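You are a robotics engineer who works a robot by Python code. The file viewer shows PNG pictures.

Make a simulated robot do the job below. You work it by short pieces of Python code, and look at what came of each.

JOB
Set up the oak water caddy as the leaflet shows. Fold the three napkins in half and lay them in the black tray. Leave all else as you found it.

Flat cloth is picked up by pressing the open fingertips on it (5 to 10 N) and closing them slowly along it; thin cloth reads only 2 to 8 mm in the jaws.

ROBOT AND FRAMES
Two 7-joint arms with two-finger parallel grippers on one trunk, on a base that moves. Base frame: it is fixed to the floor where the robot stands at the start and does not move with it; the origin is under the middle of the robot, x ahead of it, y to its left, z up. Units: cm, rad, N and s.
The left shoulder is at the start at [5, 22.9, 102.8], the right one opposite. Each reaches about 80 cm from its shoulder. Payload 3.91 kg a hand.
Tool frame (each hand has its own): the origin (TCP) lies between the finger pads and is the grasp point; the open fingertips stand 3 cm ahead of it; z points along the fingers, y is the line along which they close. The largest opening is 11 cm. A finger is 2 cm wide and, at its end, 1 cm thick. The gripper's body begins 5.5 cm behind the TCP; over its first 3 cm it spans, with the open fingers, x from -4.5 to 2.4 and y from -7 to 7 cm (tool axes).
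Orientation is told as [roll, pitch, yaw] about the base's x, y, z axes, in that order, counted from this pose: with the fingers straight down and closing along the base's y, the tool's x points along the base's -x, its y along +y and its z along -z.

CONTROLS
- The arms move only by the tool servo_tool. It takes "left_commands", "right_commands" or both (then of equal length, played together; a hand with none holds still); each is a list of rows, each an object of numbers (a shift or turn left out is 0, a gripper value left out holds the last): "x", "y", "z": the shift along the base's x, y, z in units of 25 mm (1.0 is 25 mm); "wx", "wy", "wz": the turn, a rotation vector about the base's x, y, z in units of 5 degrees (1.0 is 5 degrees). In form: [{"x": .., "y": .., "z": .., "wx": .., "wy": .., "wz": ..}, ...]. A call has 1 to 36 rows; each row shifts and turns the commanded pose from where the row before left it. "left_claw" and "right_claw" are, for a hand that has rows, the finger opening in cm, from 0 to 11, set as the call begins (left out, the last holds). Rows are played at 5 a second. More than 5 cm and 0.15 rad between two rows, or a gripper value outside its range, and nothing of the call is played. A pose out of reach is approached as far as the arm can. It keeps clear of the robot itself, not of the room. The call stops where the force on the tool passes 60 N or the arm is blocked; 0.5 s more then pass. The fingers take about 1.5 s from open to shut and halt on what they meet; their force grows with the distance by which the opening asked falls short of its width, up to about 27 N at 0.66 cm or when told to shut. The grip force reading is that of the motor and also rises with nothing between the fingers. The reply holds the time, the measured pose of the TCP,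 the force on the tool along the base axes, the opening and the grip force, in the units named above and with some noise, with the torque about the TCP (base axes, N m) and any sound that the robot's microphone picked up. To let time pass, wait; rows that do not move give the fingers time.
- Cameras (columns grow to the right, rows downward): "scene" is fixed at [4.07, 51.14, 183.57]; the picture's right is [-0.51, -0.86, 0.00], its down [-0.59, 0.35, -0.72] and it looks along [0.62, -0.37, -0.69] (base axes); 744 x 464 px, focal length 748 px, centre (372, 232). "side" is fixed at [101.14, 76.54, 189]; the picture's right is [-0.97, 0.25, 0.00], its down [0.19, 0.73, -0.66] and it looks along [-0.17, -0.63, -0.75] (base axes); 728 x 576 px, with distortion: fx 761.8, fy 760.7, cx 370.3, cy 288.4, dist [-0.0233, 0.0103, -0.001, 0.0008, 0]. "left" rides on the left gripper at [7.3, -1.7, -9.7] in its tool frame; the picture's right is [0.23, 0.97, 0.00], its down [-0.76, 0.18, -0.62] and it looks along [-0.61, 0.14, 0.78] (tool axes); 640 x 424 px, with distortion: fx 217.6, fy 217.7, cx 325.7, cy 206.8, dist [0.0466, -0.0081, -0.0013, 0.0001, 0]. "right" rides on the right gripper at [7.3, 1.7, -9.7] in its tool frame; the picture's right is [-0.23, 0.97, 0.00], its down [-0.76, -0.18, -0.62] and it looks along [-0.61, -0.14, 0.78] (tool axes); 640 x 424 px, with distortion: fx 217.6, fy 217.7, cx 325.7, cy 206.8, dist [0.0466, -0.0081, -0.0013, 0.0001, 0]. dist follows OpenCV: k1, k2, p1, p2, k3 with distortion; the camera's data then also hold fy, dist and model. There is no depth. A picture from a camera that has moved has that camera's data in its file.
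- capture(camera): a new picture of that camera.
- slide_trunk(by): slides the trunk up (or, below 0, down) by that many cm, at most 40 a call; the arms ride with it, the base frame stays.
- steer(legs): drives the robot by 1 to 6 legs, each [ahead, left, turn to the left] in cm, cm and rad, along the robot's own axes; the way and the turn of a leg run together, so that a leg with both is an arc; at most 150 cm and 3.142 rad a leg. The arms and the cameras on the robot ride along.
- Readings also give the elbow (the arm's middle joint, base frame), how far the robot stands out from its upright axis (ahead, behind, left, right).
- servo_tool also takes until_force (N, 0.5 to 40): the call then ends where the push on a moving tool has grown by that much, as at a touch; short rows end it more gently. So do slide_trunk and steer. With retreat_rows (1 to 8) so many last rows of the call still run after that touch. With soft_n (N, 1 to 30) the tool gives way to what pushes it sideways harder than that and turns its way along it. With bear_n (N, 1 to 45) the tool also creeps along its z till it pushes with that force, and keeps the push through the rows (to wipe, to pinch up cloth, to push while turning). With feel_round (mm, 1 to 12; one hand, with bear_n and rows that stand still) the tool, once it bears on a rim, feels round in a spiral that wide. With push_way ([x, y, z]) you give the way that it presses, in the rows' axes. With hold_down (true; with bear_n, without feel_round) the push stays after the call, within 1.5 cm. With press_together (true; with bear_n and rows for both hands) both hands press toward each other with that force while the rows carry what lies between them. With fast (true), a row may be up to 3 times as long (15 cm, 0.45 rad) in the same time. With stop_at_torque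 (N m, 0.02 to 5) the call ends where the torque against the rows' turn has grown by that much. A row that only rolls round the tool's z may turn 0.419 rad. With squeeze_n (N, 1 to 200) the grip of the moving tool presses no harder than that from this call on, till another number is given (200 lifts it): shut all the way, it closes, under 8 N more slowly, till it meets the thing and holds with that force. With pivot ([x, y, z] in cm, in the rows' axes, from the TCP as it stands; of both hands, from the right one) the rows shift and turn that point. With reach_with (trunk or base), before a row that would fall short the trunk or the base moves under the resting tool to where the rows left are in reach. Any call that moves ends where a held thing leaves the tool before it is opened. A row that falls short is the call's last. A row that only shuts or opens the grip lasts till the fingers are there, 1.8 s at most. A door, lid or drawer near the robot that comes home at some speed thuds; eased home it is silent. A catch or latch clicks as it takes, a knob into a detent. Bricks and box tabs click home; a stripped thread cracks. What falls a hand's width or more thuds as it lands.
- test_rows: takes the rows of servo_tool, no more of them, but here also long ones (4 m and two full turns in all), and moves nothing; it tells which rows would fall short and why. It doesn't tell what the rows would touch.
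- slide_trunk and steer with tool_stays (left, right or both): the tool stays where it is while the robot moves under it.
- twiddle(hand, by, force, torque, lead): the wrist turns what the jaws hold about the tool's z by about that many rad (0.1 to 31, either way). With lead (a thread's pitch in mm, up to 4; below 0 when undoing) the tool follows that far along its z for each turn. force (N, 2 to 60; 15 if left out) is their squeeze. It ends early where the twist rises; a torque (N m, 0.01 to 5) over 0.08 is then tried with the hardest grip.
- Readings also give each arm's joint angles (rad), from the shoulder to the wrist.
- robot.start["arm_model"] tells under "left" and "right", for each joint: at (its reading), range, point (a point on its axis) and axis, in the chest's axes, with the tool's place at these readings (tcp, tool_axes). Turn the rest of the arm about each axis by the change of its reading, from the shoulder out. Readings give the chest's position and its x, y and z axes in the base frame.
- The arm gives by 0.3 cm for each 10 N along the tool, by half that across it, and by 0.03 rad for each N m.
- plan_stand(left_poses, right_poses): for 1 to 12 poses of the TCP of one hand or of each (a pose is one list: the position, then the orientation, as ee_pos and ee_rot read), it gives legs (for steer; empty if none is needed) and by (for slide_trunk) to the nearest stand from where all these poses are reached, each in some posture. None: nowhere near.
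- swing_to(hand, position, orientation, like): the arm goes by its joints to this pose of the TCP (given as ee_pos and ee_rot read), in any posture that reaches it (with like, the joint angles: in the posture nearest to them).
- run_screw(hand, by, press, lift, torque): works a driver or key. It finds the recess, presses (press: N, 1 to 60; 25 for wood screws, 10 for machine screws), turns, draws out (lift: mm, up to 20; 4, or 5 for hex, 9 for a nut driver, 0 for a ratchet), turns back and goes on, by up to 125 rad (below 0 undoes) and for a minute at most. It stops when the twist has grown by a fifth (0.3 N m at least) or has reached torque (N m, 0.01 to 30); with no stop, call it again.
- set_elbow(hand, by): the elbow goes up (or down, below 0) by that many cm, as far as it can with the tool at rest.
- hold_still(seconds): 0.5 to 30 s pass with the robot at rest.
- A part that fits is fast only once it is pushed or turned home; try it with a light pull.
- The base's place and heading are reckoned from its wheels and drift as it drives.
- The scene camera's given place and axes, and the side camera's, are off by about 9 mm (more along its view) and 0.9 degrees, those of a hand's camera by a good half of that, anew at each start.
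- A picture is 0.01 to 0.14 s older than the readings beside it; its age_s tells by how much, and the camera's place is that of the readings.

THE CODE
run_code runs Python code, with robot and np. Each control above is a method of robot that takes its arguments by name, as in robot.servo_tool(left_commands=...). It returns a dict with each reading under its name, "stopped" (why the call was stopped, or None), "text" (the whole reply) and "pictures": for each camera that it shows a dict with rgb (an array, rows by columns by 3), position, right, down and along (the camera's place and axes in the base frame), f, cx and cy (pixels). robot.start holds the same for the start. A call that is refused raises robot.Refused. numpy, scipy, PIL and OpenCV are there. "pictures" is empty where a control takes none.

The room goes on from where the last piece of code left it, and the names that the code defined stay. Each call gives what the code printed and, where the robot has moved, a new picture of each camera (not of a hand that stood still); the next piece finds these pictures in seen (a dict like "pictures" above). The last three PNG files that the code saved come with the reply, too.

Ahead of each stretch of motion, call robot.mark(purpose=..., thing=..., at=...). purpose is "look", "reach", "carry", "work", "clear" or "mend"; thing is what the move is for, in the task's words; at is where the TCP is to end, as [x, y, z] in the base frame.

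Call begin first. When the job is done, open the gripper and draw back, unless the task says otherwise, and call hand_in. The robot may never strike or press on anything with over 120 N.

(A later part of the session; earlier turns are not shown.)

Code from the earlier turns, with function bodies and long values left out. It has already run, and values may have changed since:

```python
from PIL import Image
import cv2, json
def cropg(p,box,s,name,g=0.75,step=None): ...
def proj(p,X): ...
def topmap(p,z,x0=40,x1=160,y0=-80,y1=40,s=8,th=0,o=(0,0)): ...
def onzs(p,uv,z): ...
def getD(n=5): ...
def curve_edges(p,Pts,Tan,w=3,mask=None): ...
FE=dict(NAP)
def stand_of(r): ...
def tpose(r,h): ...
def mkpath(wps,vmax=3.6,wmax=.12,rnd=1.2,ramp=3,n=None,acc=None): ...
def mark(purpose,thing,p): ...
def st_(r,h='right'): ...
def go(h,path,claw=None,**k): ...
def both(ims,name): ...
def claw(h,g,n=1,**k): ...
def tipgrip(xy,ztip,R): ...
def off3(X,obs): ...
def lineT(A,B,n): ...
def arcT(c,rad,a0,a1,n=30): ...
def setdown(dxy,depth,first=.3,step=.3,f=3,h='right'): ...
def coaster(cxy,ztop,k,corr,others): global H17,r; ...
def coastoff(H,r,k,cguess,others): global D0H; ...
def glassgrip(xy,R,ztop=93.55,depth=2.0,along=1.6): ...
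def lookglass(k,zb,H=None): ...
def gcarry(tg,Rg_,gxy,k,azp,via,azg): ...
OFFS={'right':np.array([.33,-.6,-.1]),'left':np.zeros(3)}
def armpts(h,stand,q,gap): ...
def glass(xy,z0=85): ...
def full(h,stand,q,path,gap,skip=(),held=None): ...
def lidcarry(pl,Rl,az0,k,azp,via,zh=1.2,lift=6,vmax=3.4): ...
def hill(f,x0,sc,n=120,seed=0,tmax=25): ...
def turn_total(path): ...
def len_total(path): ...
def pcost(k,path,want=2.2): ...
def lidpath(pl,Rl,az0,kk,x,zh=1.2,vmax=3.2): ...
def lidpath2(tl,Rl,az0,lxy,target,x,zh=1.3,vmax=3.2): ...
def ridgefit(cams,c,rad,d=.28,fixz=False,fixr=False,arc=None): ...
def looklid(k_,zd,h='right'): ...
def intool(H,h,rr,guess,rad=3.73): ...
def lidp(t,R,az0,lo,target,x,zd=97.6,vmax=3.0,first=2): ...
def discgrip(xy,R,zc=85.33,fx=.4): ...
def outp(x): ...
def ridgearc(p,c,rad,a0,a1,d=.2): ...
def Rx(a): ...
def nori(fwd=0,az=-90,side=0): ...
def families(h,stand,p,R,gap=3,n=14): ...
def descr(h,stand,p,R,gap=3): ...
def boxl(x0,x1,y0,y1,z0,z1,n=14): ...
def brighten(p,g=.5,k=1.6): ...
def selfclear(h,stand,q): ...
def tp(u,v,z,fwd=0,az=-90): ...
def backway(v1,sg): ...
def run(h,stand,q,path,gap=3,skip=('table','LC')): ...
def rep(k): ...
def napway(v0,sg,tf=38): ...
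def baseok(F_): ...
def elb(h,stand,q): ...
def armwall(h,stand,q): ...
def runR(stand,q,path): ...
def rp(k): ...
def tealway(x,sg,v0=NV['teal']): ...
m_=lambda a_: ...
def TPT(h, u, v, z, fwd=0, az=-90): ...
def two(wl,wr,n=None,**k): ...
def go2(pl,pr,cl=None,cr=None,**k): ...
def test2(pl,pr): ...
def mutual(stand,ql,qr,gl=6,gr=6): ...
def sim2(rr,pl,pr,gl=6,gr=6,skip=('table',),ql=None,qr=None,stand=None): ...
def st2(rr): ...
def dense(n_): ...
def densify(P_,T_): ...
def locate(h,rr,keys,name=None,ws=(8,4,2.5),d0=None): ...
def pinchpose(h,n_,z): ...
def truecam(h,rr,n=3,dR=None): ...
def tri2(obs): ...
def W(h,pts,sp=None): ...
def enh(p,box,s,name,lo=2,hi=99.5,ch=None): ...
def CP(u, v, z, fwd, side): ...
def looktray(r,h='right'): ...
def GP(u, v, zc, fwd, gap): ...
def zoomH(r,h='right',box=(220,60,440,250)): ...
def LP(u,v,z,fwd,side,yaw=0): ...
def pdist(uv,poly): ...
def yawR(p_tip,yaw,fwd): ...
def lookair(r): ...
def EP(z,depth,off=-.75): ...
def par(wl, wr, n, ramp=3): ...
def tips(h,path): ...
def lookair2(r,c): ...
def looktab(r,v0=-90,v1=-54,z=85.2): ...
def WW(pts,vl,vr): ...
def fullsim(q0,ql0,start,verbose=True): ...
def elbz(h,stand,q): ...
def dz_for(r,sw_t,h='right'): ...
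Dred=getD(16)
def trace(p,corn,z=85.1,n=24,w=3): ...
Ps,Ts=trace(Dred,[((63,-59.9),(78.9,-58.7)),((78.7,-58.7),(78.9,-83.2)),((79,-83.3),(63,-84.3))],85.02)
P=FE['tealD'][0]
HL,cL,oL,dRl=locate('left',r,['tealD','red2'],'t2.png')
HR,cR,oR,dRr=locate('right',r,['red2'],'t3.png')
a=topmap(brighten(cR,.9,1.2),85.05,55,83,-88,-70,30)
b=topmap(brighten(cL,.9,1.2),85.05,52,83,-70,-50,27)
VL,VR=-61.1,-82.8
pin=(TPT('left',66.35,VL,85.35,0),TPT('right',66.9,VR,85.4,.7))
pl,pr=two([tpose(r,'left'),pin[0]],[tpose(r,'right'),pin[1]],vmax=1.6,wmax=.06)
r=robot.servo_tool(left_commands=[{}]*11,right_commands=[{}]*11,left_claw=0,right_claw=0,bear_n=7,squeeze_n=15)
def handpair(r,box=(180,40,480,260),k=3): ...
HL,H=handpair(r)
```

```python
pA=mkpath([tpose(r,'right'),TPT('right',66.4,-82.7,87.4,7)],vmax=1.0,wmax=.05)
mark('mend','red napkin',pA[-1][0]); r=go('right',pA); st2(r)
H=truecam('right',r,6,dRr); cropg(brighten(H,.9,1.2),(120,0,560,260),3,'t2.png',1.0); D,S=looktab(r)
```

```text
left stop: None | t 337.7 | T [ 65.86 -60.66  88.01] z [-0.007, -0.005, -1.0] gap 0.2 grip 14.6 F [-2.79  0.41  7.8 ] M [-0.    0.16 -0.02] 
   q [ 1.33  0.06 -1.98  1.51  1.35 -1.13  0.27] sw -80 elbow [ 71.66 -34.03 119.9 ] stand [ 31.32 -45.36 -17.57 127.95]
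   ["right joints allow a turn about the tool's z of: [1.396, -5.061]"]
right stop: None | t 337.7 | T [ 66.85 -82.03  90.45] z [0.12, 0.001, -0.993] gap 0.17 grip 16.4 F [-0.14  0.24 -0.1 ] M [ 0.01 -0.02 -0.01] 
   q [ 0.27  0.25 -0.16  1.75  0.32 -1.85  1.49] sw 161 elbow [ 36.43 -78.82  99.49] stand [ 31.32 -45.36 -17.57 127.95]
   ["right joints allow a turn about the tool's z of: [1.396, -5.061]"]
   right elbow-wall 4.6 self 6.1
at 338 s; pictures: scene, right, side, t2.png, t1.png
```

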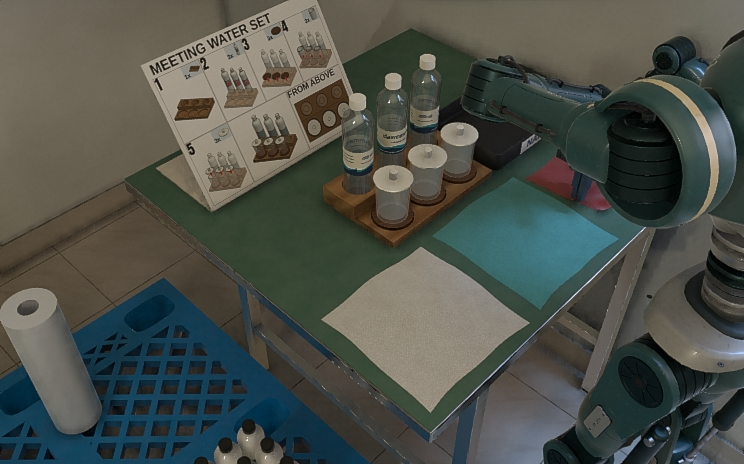

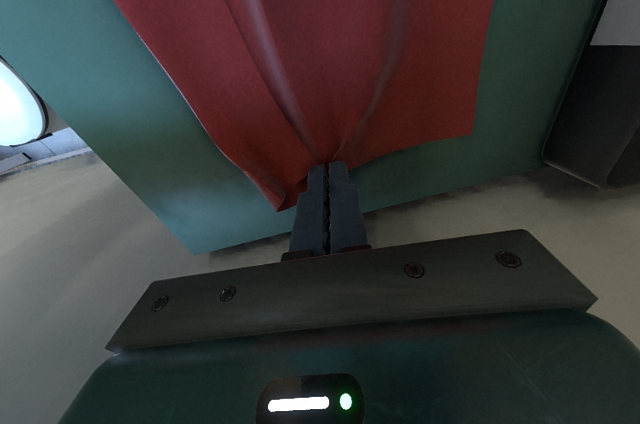

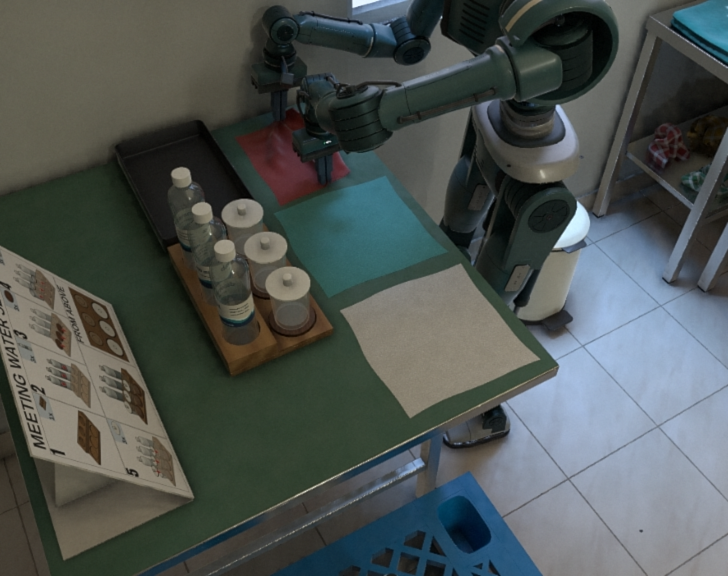

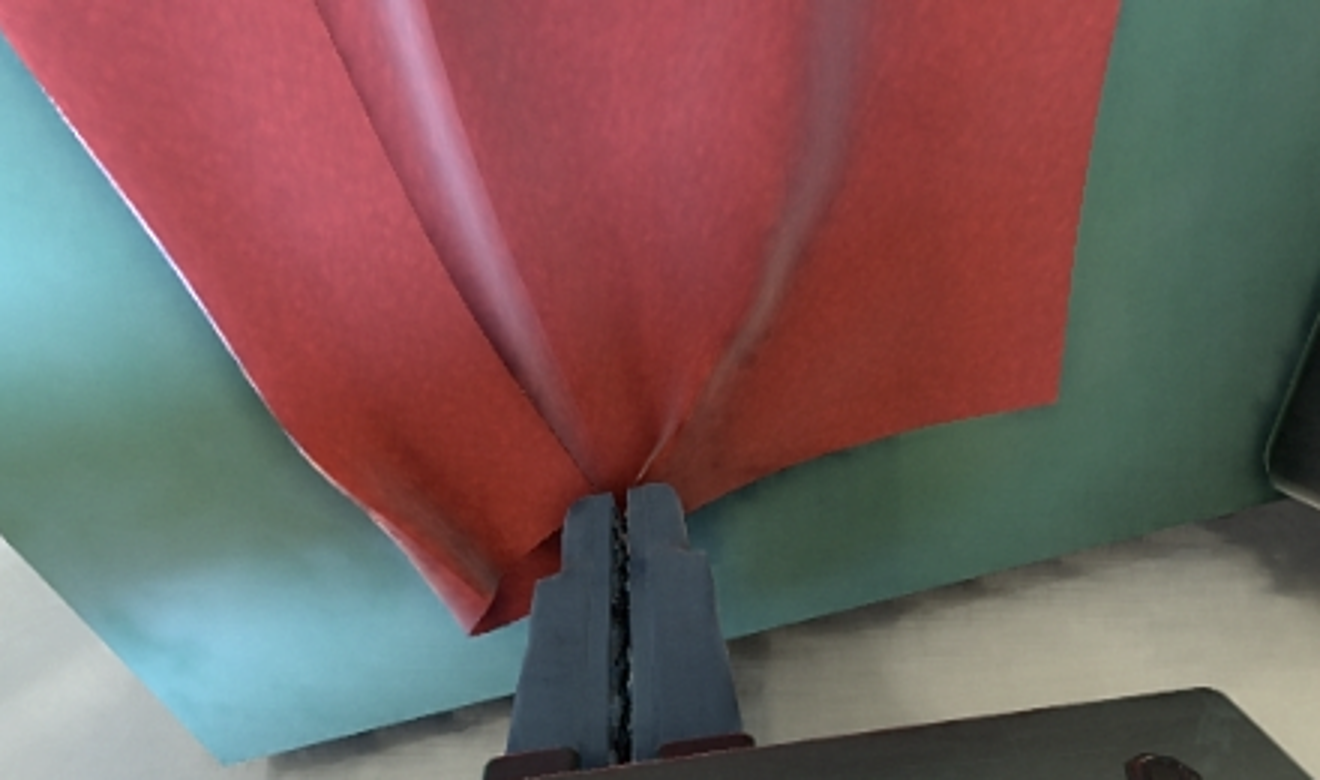

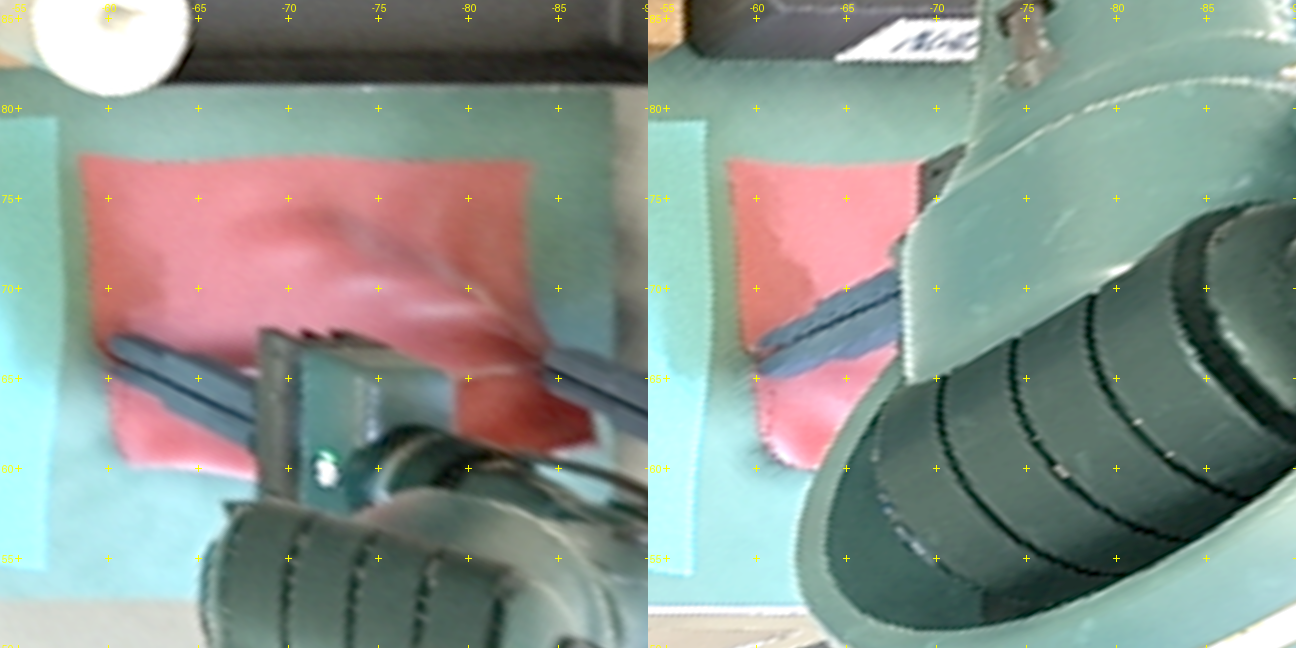

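```python
pA=mkpath([tpose(r,'right'),TPT('right',66.2,-82.7,87.6,8),TPT('right',66.0,-82.7,89.2,11)],vmax=.6,wmax=.05)
mark('mend','red napkin',pA[-1][0]); r=go('right',pA,3.0); st2(r)
H=truecam('right',r,8,dRr); cropg(brighten(H,.9,1.2),(120,0,560,260),3,'t2.png',1.0); D,S=looktab(r); topmap(brighten(H,.9,1.2),85.05,55,83,-88,-70,30).save('t3.png')
```

```text
left stop: None | t 339.6 | T [ 65.86 -60.66  88.01] z [-0.007, -0.005, -1.0] gap 0.2 grip 14.5 F [-2.54  0.55  7.8 ] M [ 0.01  0.14 -0.02] 
   q [ 1.33  0.06 -1.98  1.51  1.35 -1.13  0.27] sw -80 elbow [ 71.66 -34.03 119.9 ] stand [ 31.31 -45.35 -17.57 127.95]
   ["right joints allow a turn about the tool's z of: [1.047, -5.236]"]
right stop: None | t 339.6 | T [ 66.16 -81.99  92.54] z [0.198, 0.001, -0.98] gap 2.99 grip 0.0 F [-0.24 -0.14 -0.4 ] M [ 0.02 -0.04 -0.01] 
   q [ 0.23  0.27 -0.12  1.87  0.34 -1.85  1.48] sw 161 elbow [ 35.1  -78.81  99.2 ] stand [ 31.31 -45.35 -17.57 127.95]
   ["right joints allow a turn about the tool's z of: [1.047, -5.236]"]
   right elbow-wall 4.6 self 6.1
at 340 s; pictures: scene, right, side, t2.png, t1.png, t3.png
```

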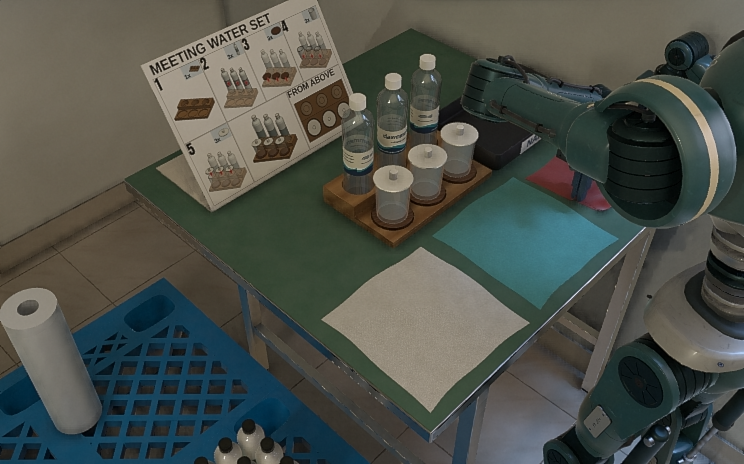

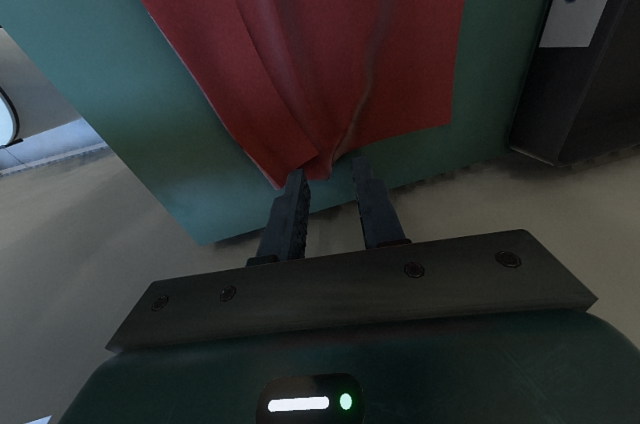

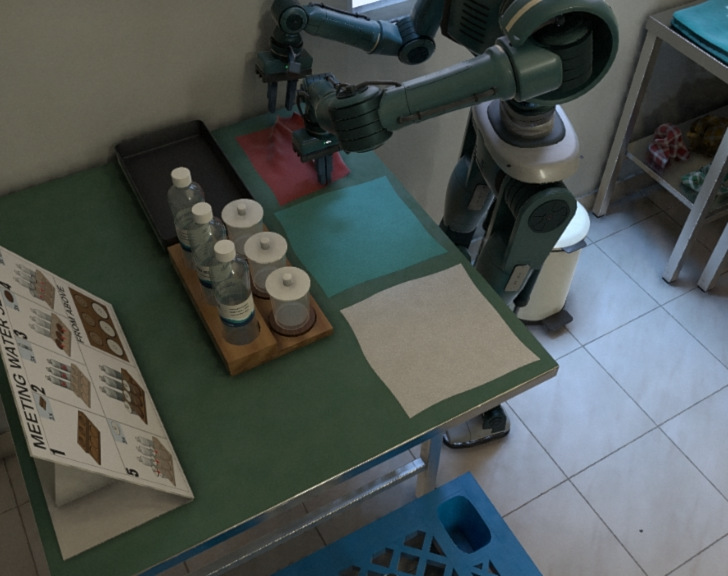

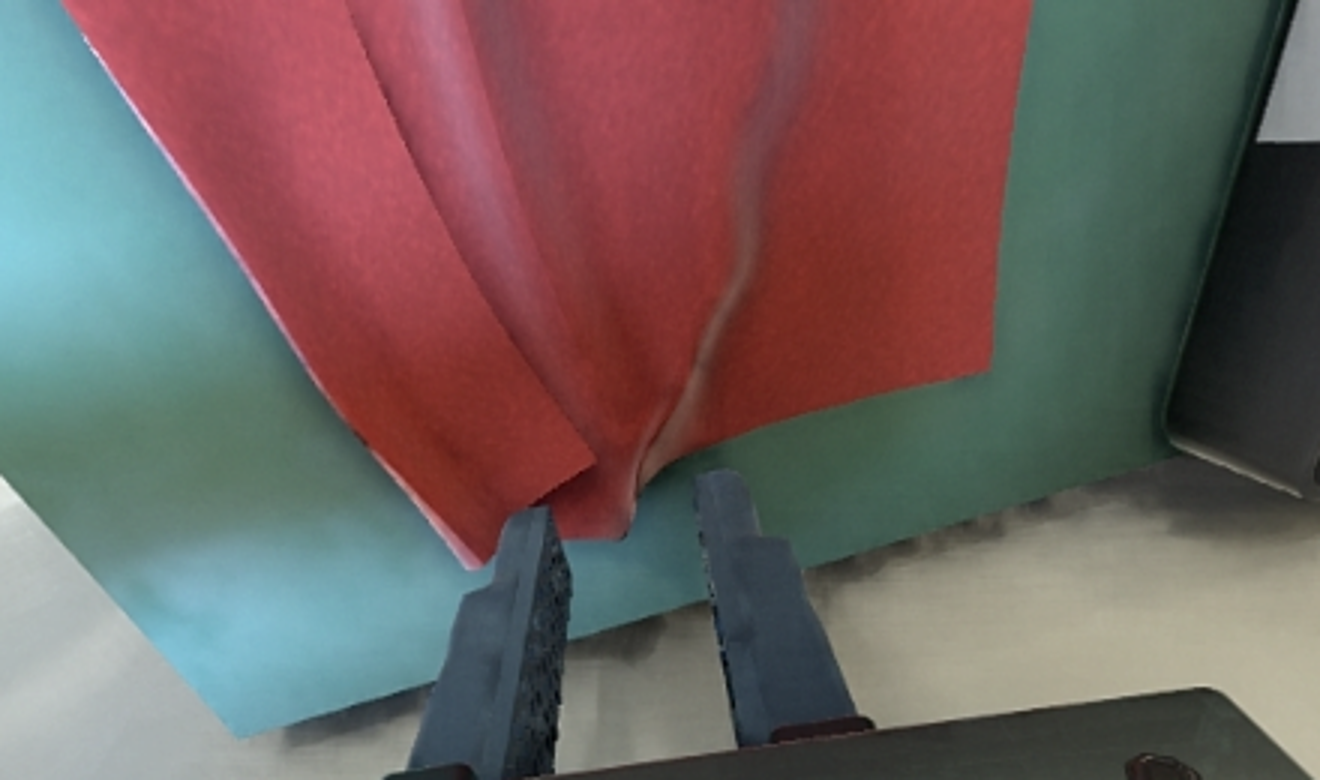

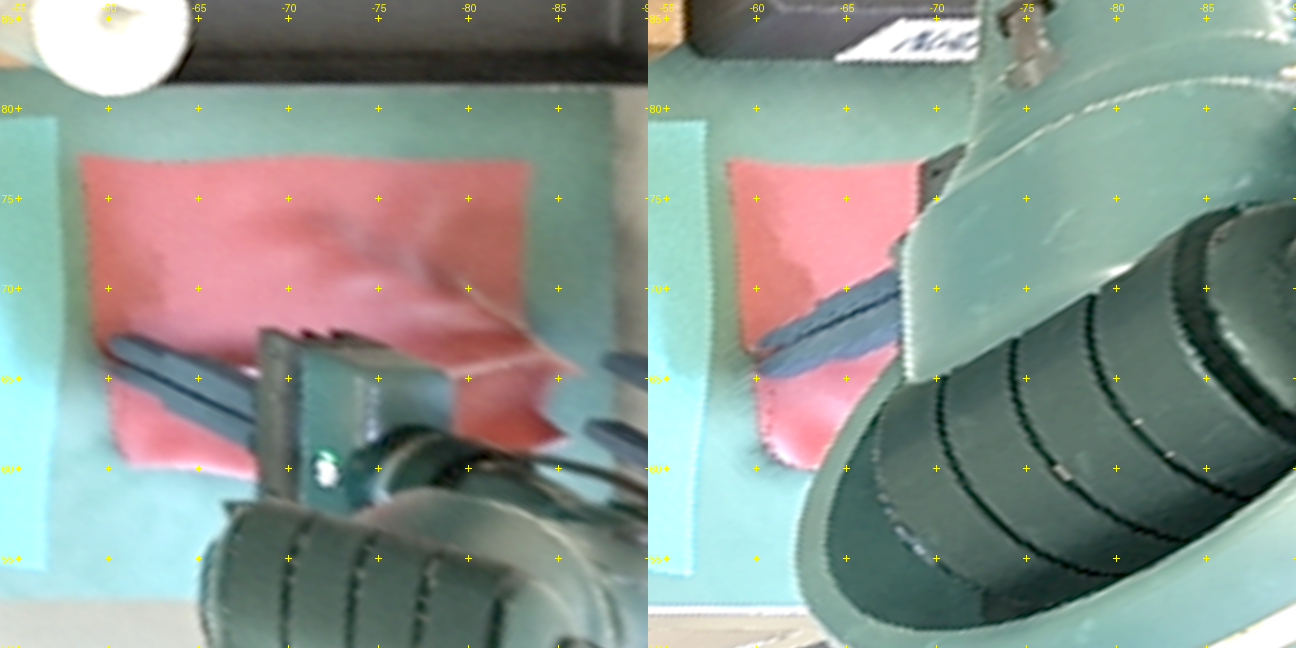

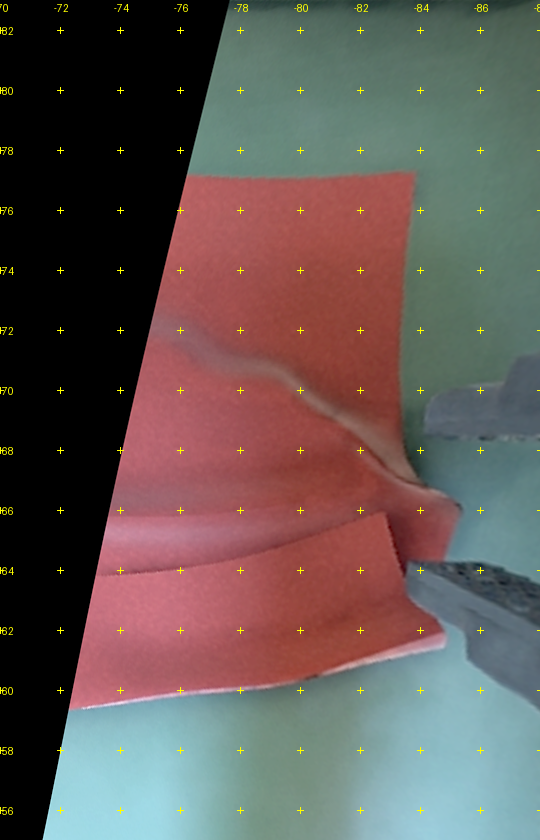

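```python
s_=stand_of(r); qr=np.array(r['right_joint angles'])
pA=mkpath([tpose(r,'right'),TPT('right',67.6,-82.6,87.4,5),TPT('right',67.6,-82.6,85.3,-.6)],vmax=1.1,wmax=.06)
pB=mkpath([pA[-1],TPT('right',66.0,-82.6,85.3,-.6)],n=6,ramp=1)
k=runR(s_,qr,pA+pB); print(rp(k),k['Q'][-1])
mark('mend','red napkin',pA[-1][0]); r=go('right',pA,0.6,squeeze_n=200); st_(r,'right')
H=truecam('right',r,5,dRr); cropg(brighten(H,.9,1.2),(120,0,560,260),3,'t2.png',1.0)
```

```text
mg 0.10 sp 0.06 self 6.0 wall 4.6 sw [161, 162, 162, 162, 162, 161, 161, 161] [ 0.33  0.24 -0.2   1.62  0.3  -1.9   1.48]
right stop: None | t 341.7 | T [ 68.49 -81.78  88.68] z [-0.012, -0.0, -1.0] gap 0.54 grip 0.0 F [-0.56 -0.58  0.4 ] M [ 0.06 -0.07 -0.01] 
   q [ 0.38  0.22 -0.21  1.55  0.29 -1.89  1.48] sw 162 elbow [ 39.78 -78.57 100.41] stand [ 31.31 -45.35 -17.57 127.95]
   ["right joints allow a turn about the tool's z of: [1.745, -5.061]"]
at 342 s; pictures: scene, right, side, t2.png
```

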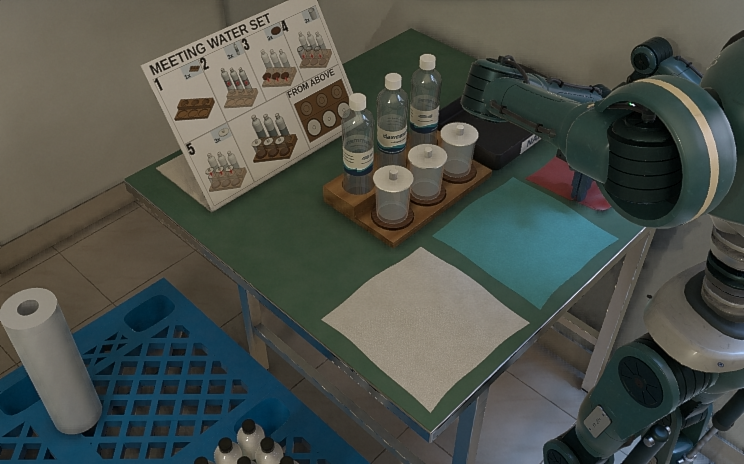

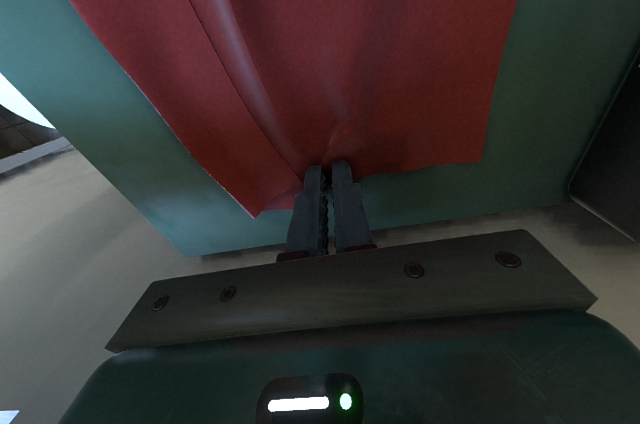

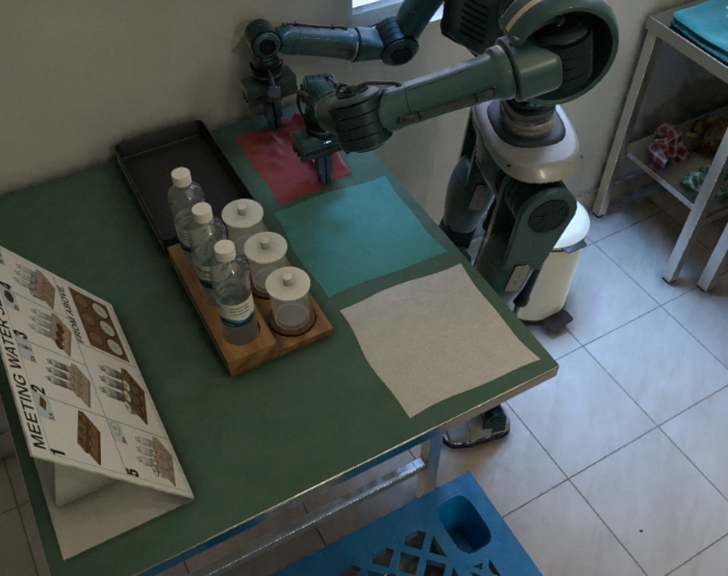

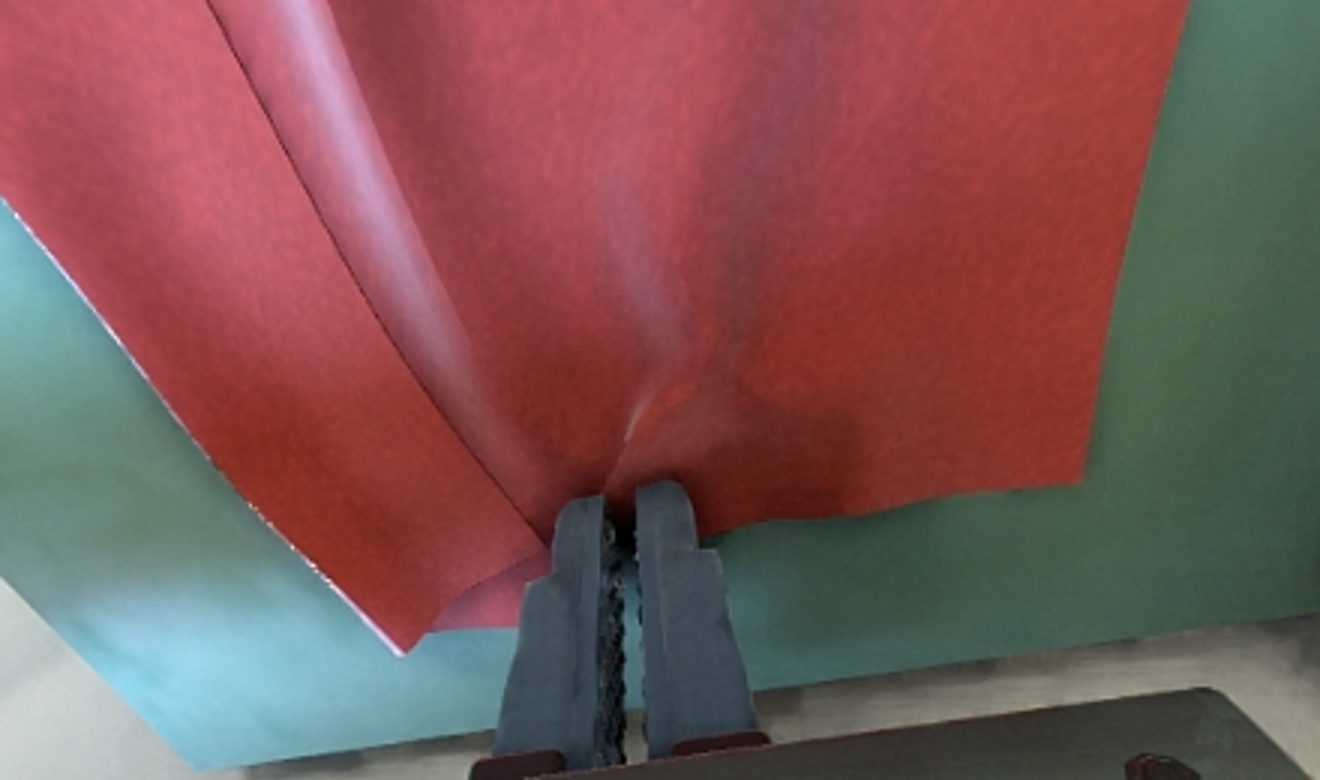

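```python
p0=tpose(r,'right'); pB=mkpath([p0,(p0[0]+[-1.6,0,-.08],p0[1])],n=5,ramp=1)
mark('mend','red napkin',pB[-1][0]); r=go('right',pB,7.5,bear_n=3); st2(r)
H=truecam('right',r,6,dRr); cropg(brighten(H,.9,1.2),(120,0,560,260),3,'t2.png',1.0); topmap(brighten(H,.9,1.2),85.05,53,83,-88,-72,30).save('t3.png'); D,S=looktab(r)
```

```text
left stop: None | t 343.1 | T [ 65.86 -60.66  88.01] z [-0.007, -0.007, -1.0] gap 0.2 grip 14.8 F [-2.74  0.19  7.8 ] M [ 0.02  0.14 -0.02] 
   q [ 1.33  0.06 -1.98  1.51  1.35 -1.13  0.27] sw -80 elbow [ 71.66 -34.03 119.9 ] stand [ 31.31 -45.34 -17.57 127.94]
   ["right joints allow a turn about the tool's z of: [1.571, -5.061]"]
right stop: None | t 343.1 | T [ 66.94 -81.84  88.57] z [-0.007, 0.003, -1.0] gap 7.51 grip 1.0 F [ 1.18 -0.62  2.4 ] M [ 0.03 -0.12 -0.02] 
   q [ 0.33  0.23 -0.2   1.62  0.3  -1.9   1.48] sw 161 elbow [ 38.22 -78.68  99.92] stand [ 31.31 -45.34 -17.57 127.94]
   ["right joints allow a turn about the tool's z of: [1.571, -5.061]"]
   right elbow-wall 4.7 self 6.0
at 343 s; pictures: scene, right, side, t2.png, t3.png, t1.png
```

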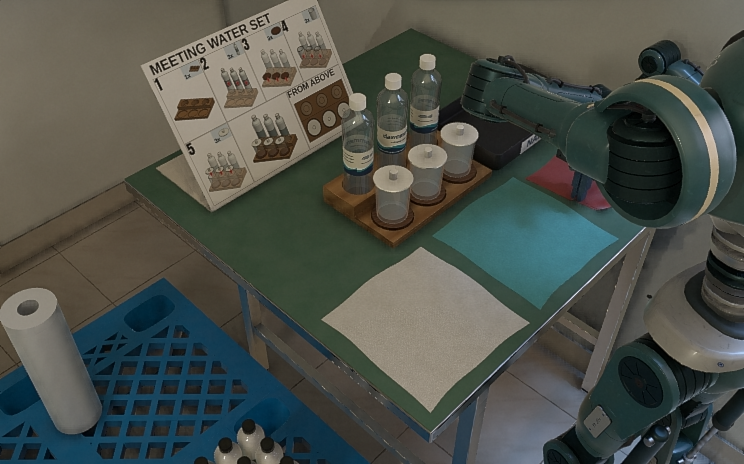

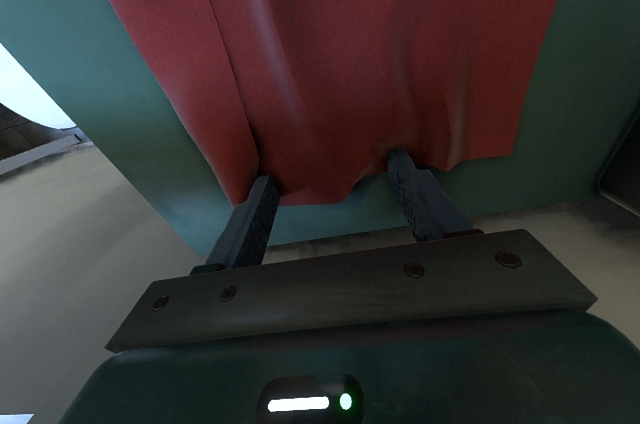

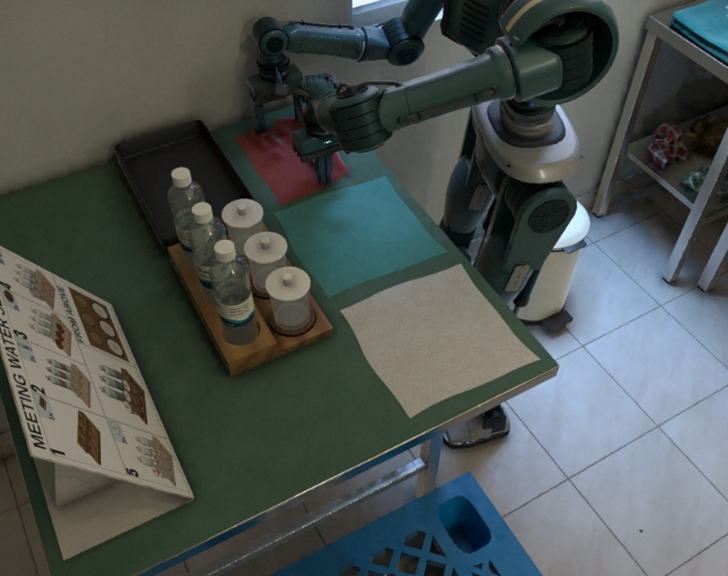

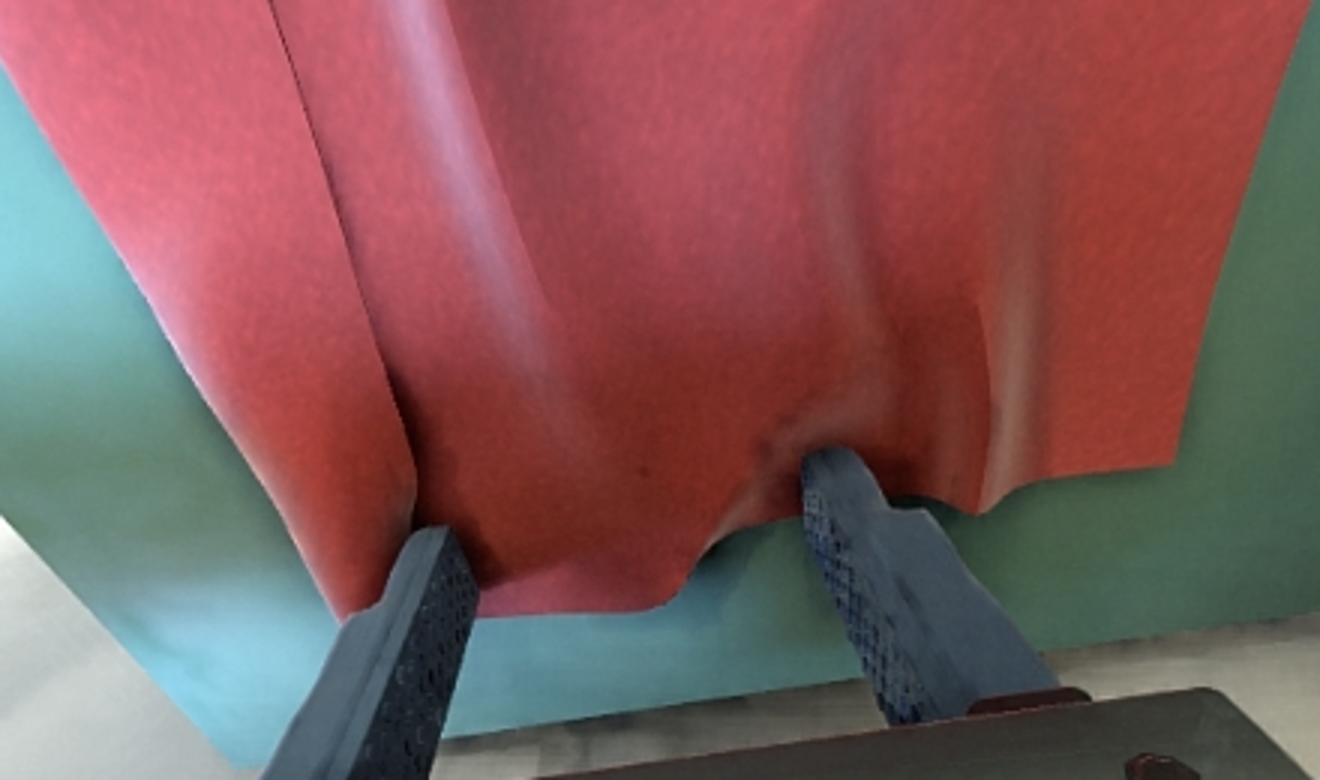

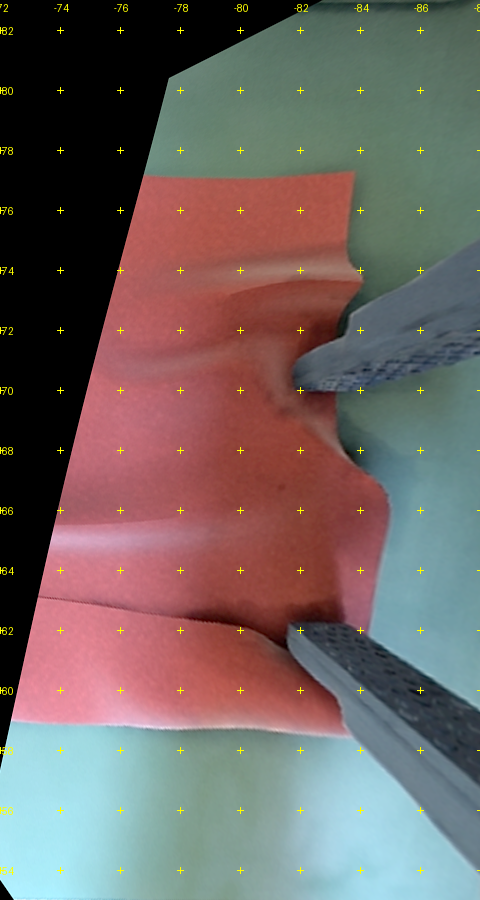

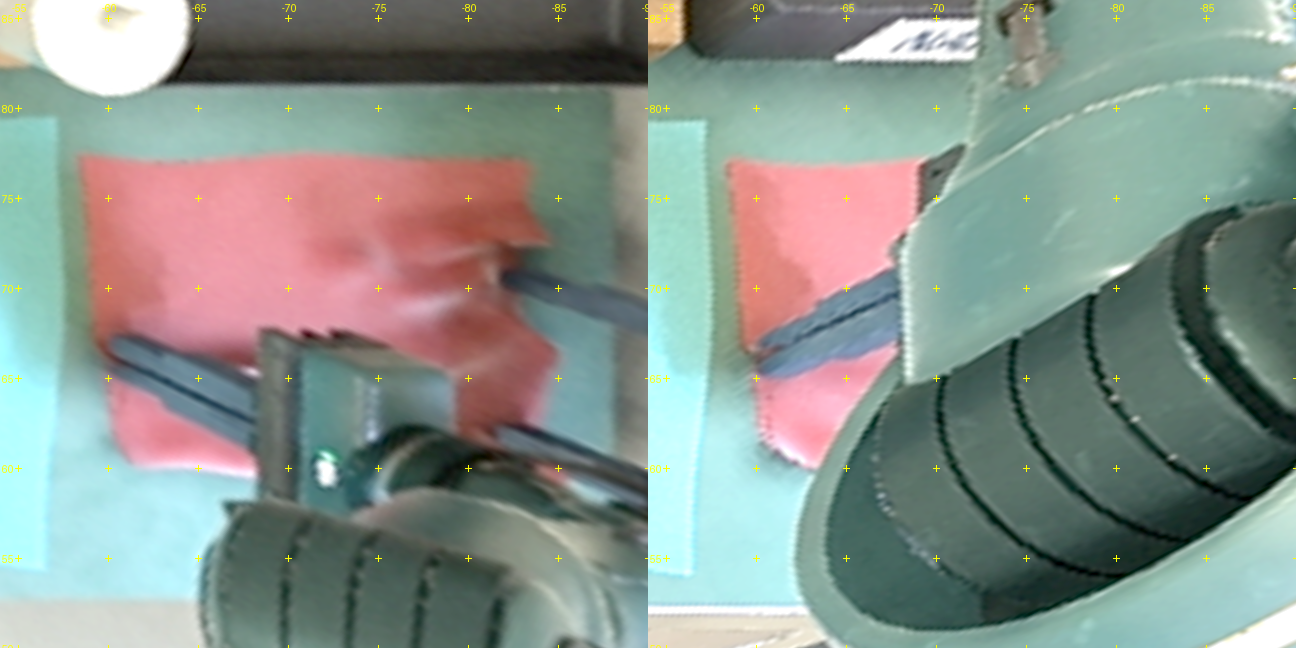

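```python
def rawmap(p,z,u0,u1,v0,v1,s=20):
    us=u1-(np.arange(int((u1-u0)*s))+.5)/s; vs=v1-(np.arange(int((v1-v0)*s))+.5)/s; UU,VV=np.meshgrid(us,vs,indexing='ij')
    uv=proj(p,np.c_[UU.ravel(),VV.ravel(),np.full(UU.size,z)]).astype(np.float32)
    return cv2.remap(np.asarray(p['rgb'],np.float32)[...,0],uv[:,0].reshape(UU.shape),uv[:,1].reshape(UU.shape),cv2.INTER_CUBIC)
def hp(a,s1=1.5,s2=8): a=np.log(np.maximum(a,1)); return cv2.GaussianBlur(a,(0,0),s1)-cv2.GaussianBlur(a,(0,0),s2)
Hn=truecam('right',r,24,dRr)
A_=hp(rawmap(cR,85.05,58,80,-85,-74)); B_=hp(rawmap(Hn,85.1,58,80,-85,-74))
both([Image.fromarray(np.clip(128+x*4000,0,255).astype(np.uint8)).resize((440,880)).convert('RGB') for x in(A_,B_)],'t1.png')
for u,v in[(76,-81.5),(68,-79.5),(67,-80.5),(66.5,-82),(64,-80.5),(64.5,-82)]:
    i,j=int((80-u)*20),int((-74-v)*20); T_=B_[i-22:i+22,j-26:j+26]; i0=max(0,i-100); j0=max(0,j-50); Wd=A_[i0:i+100,j0:j+50]
    c=cv2.matchTemplate(Wd,T_,cv2.TM_CCOEFF_NORMED); a_,b_=np.unravel_index(c.argmax(),c.shape); print((u,v),'was at u %.2f v %.2f'%(80-(i0+a_+22)/20,-74-(j0+b_+26)/20),'ncc %.2f'%c.max(),'2nd %.2f'%np.percentile(c,99))
```

```text
(76, -81.5) was at u 77.85 v -80.30 ncc 0.94 2nd 0.88
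(68, -79.5) was at u 68.30 v -79.40 ncc 0.40 2nd 0.33
(67, -80.5) was at u 64.15 v -80.20 ncc 0.42 2nd 0.35
(66.5, -82) was at u 69.15 v -82.15 ncc 0.61 2nd 0.56
(64, -80.5) was at u 60.20 v -80.90 ncc 0.85 2nd 0.82
(64.5, -82) was at u 64.05 v -82.10 ncc 0.46 2nd 0.37
at 343 s; pictures: t1.png
```

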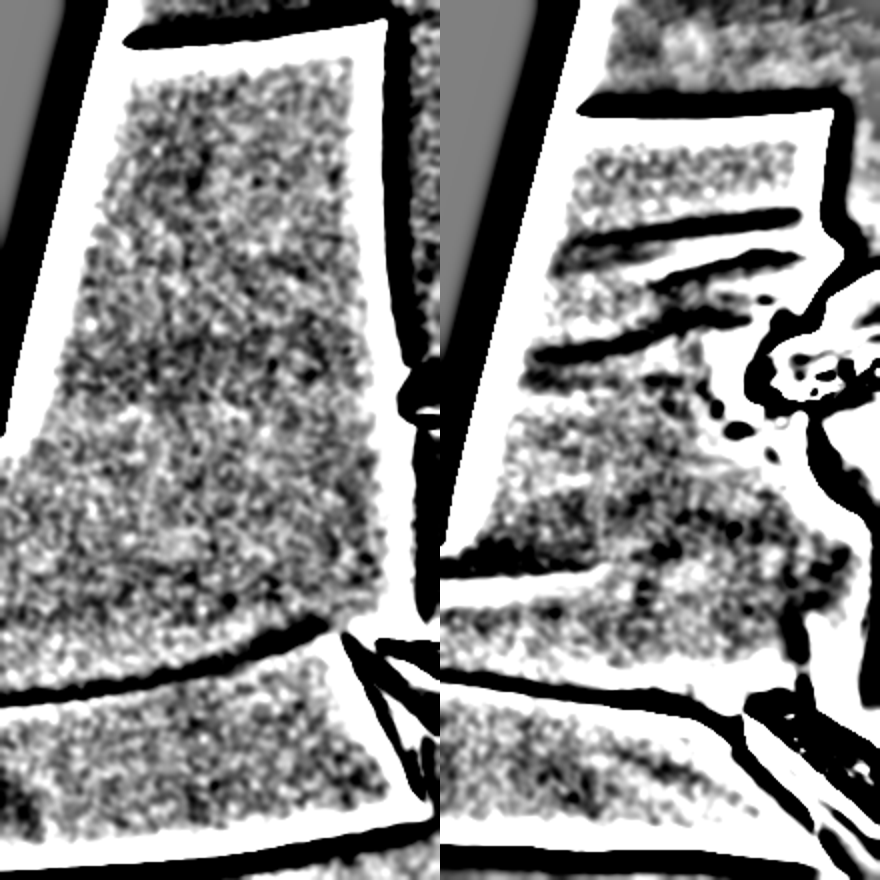

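```python
p0=tpose(r,'right'); pA=mkpath([p0,TPT('right',66.2,-82.6,86.6,3),TPT('right',66.7,-82.4,87.8,6)],vmax=.8,wmax=.05)
mark('mend','red napkin',pA[-1][0]); r=go('right',pA); r=claw('right',5.2); st_(r,'right')
H=truecam('right',r,8,dRr); cropg(brighten(H,.9,1.2),(120,0,560,260),3,'t2.png',1.0); D=getD(12)
both([topmap(brighten(H,.9,1.2),85.05,54,80,-88,-72,34),topmap(brighten(D,.9),85.05,54,80,-88,-72,34)],'t3.png'); print(H['position'],D['position'])
```

```text
right stop: None | t 345.7 | T [ 67.11 -81.65  91.04] z [0.098, -0.003, -0.995] gap 5.2 grip 0.0 F [-0.1   0.03 -0.3 ] M [ 0.   -0.03 -0.02] 
   q [ 0.29  0.24 -0.17  1.74  0.3  -1.89  1.49] sw 162 elbow [ 37.24 -78.5   99.6 ] stand [ 31.32 -45.36 -17.57 127.95]
   ['left_mean force: [-2.73, -0.25, 7.75]', 'right_mean force: [-0.02, -0.1, -0.19]', "right joints allow a turn about the tool's z of: [1.396, -5.061]"]
[ 66.95 -75.07 100.46] [116.64  48.53 189.24]
at 346 s; pictures: scene, right, side, t2.png, t3.png
```

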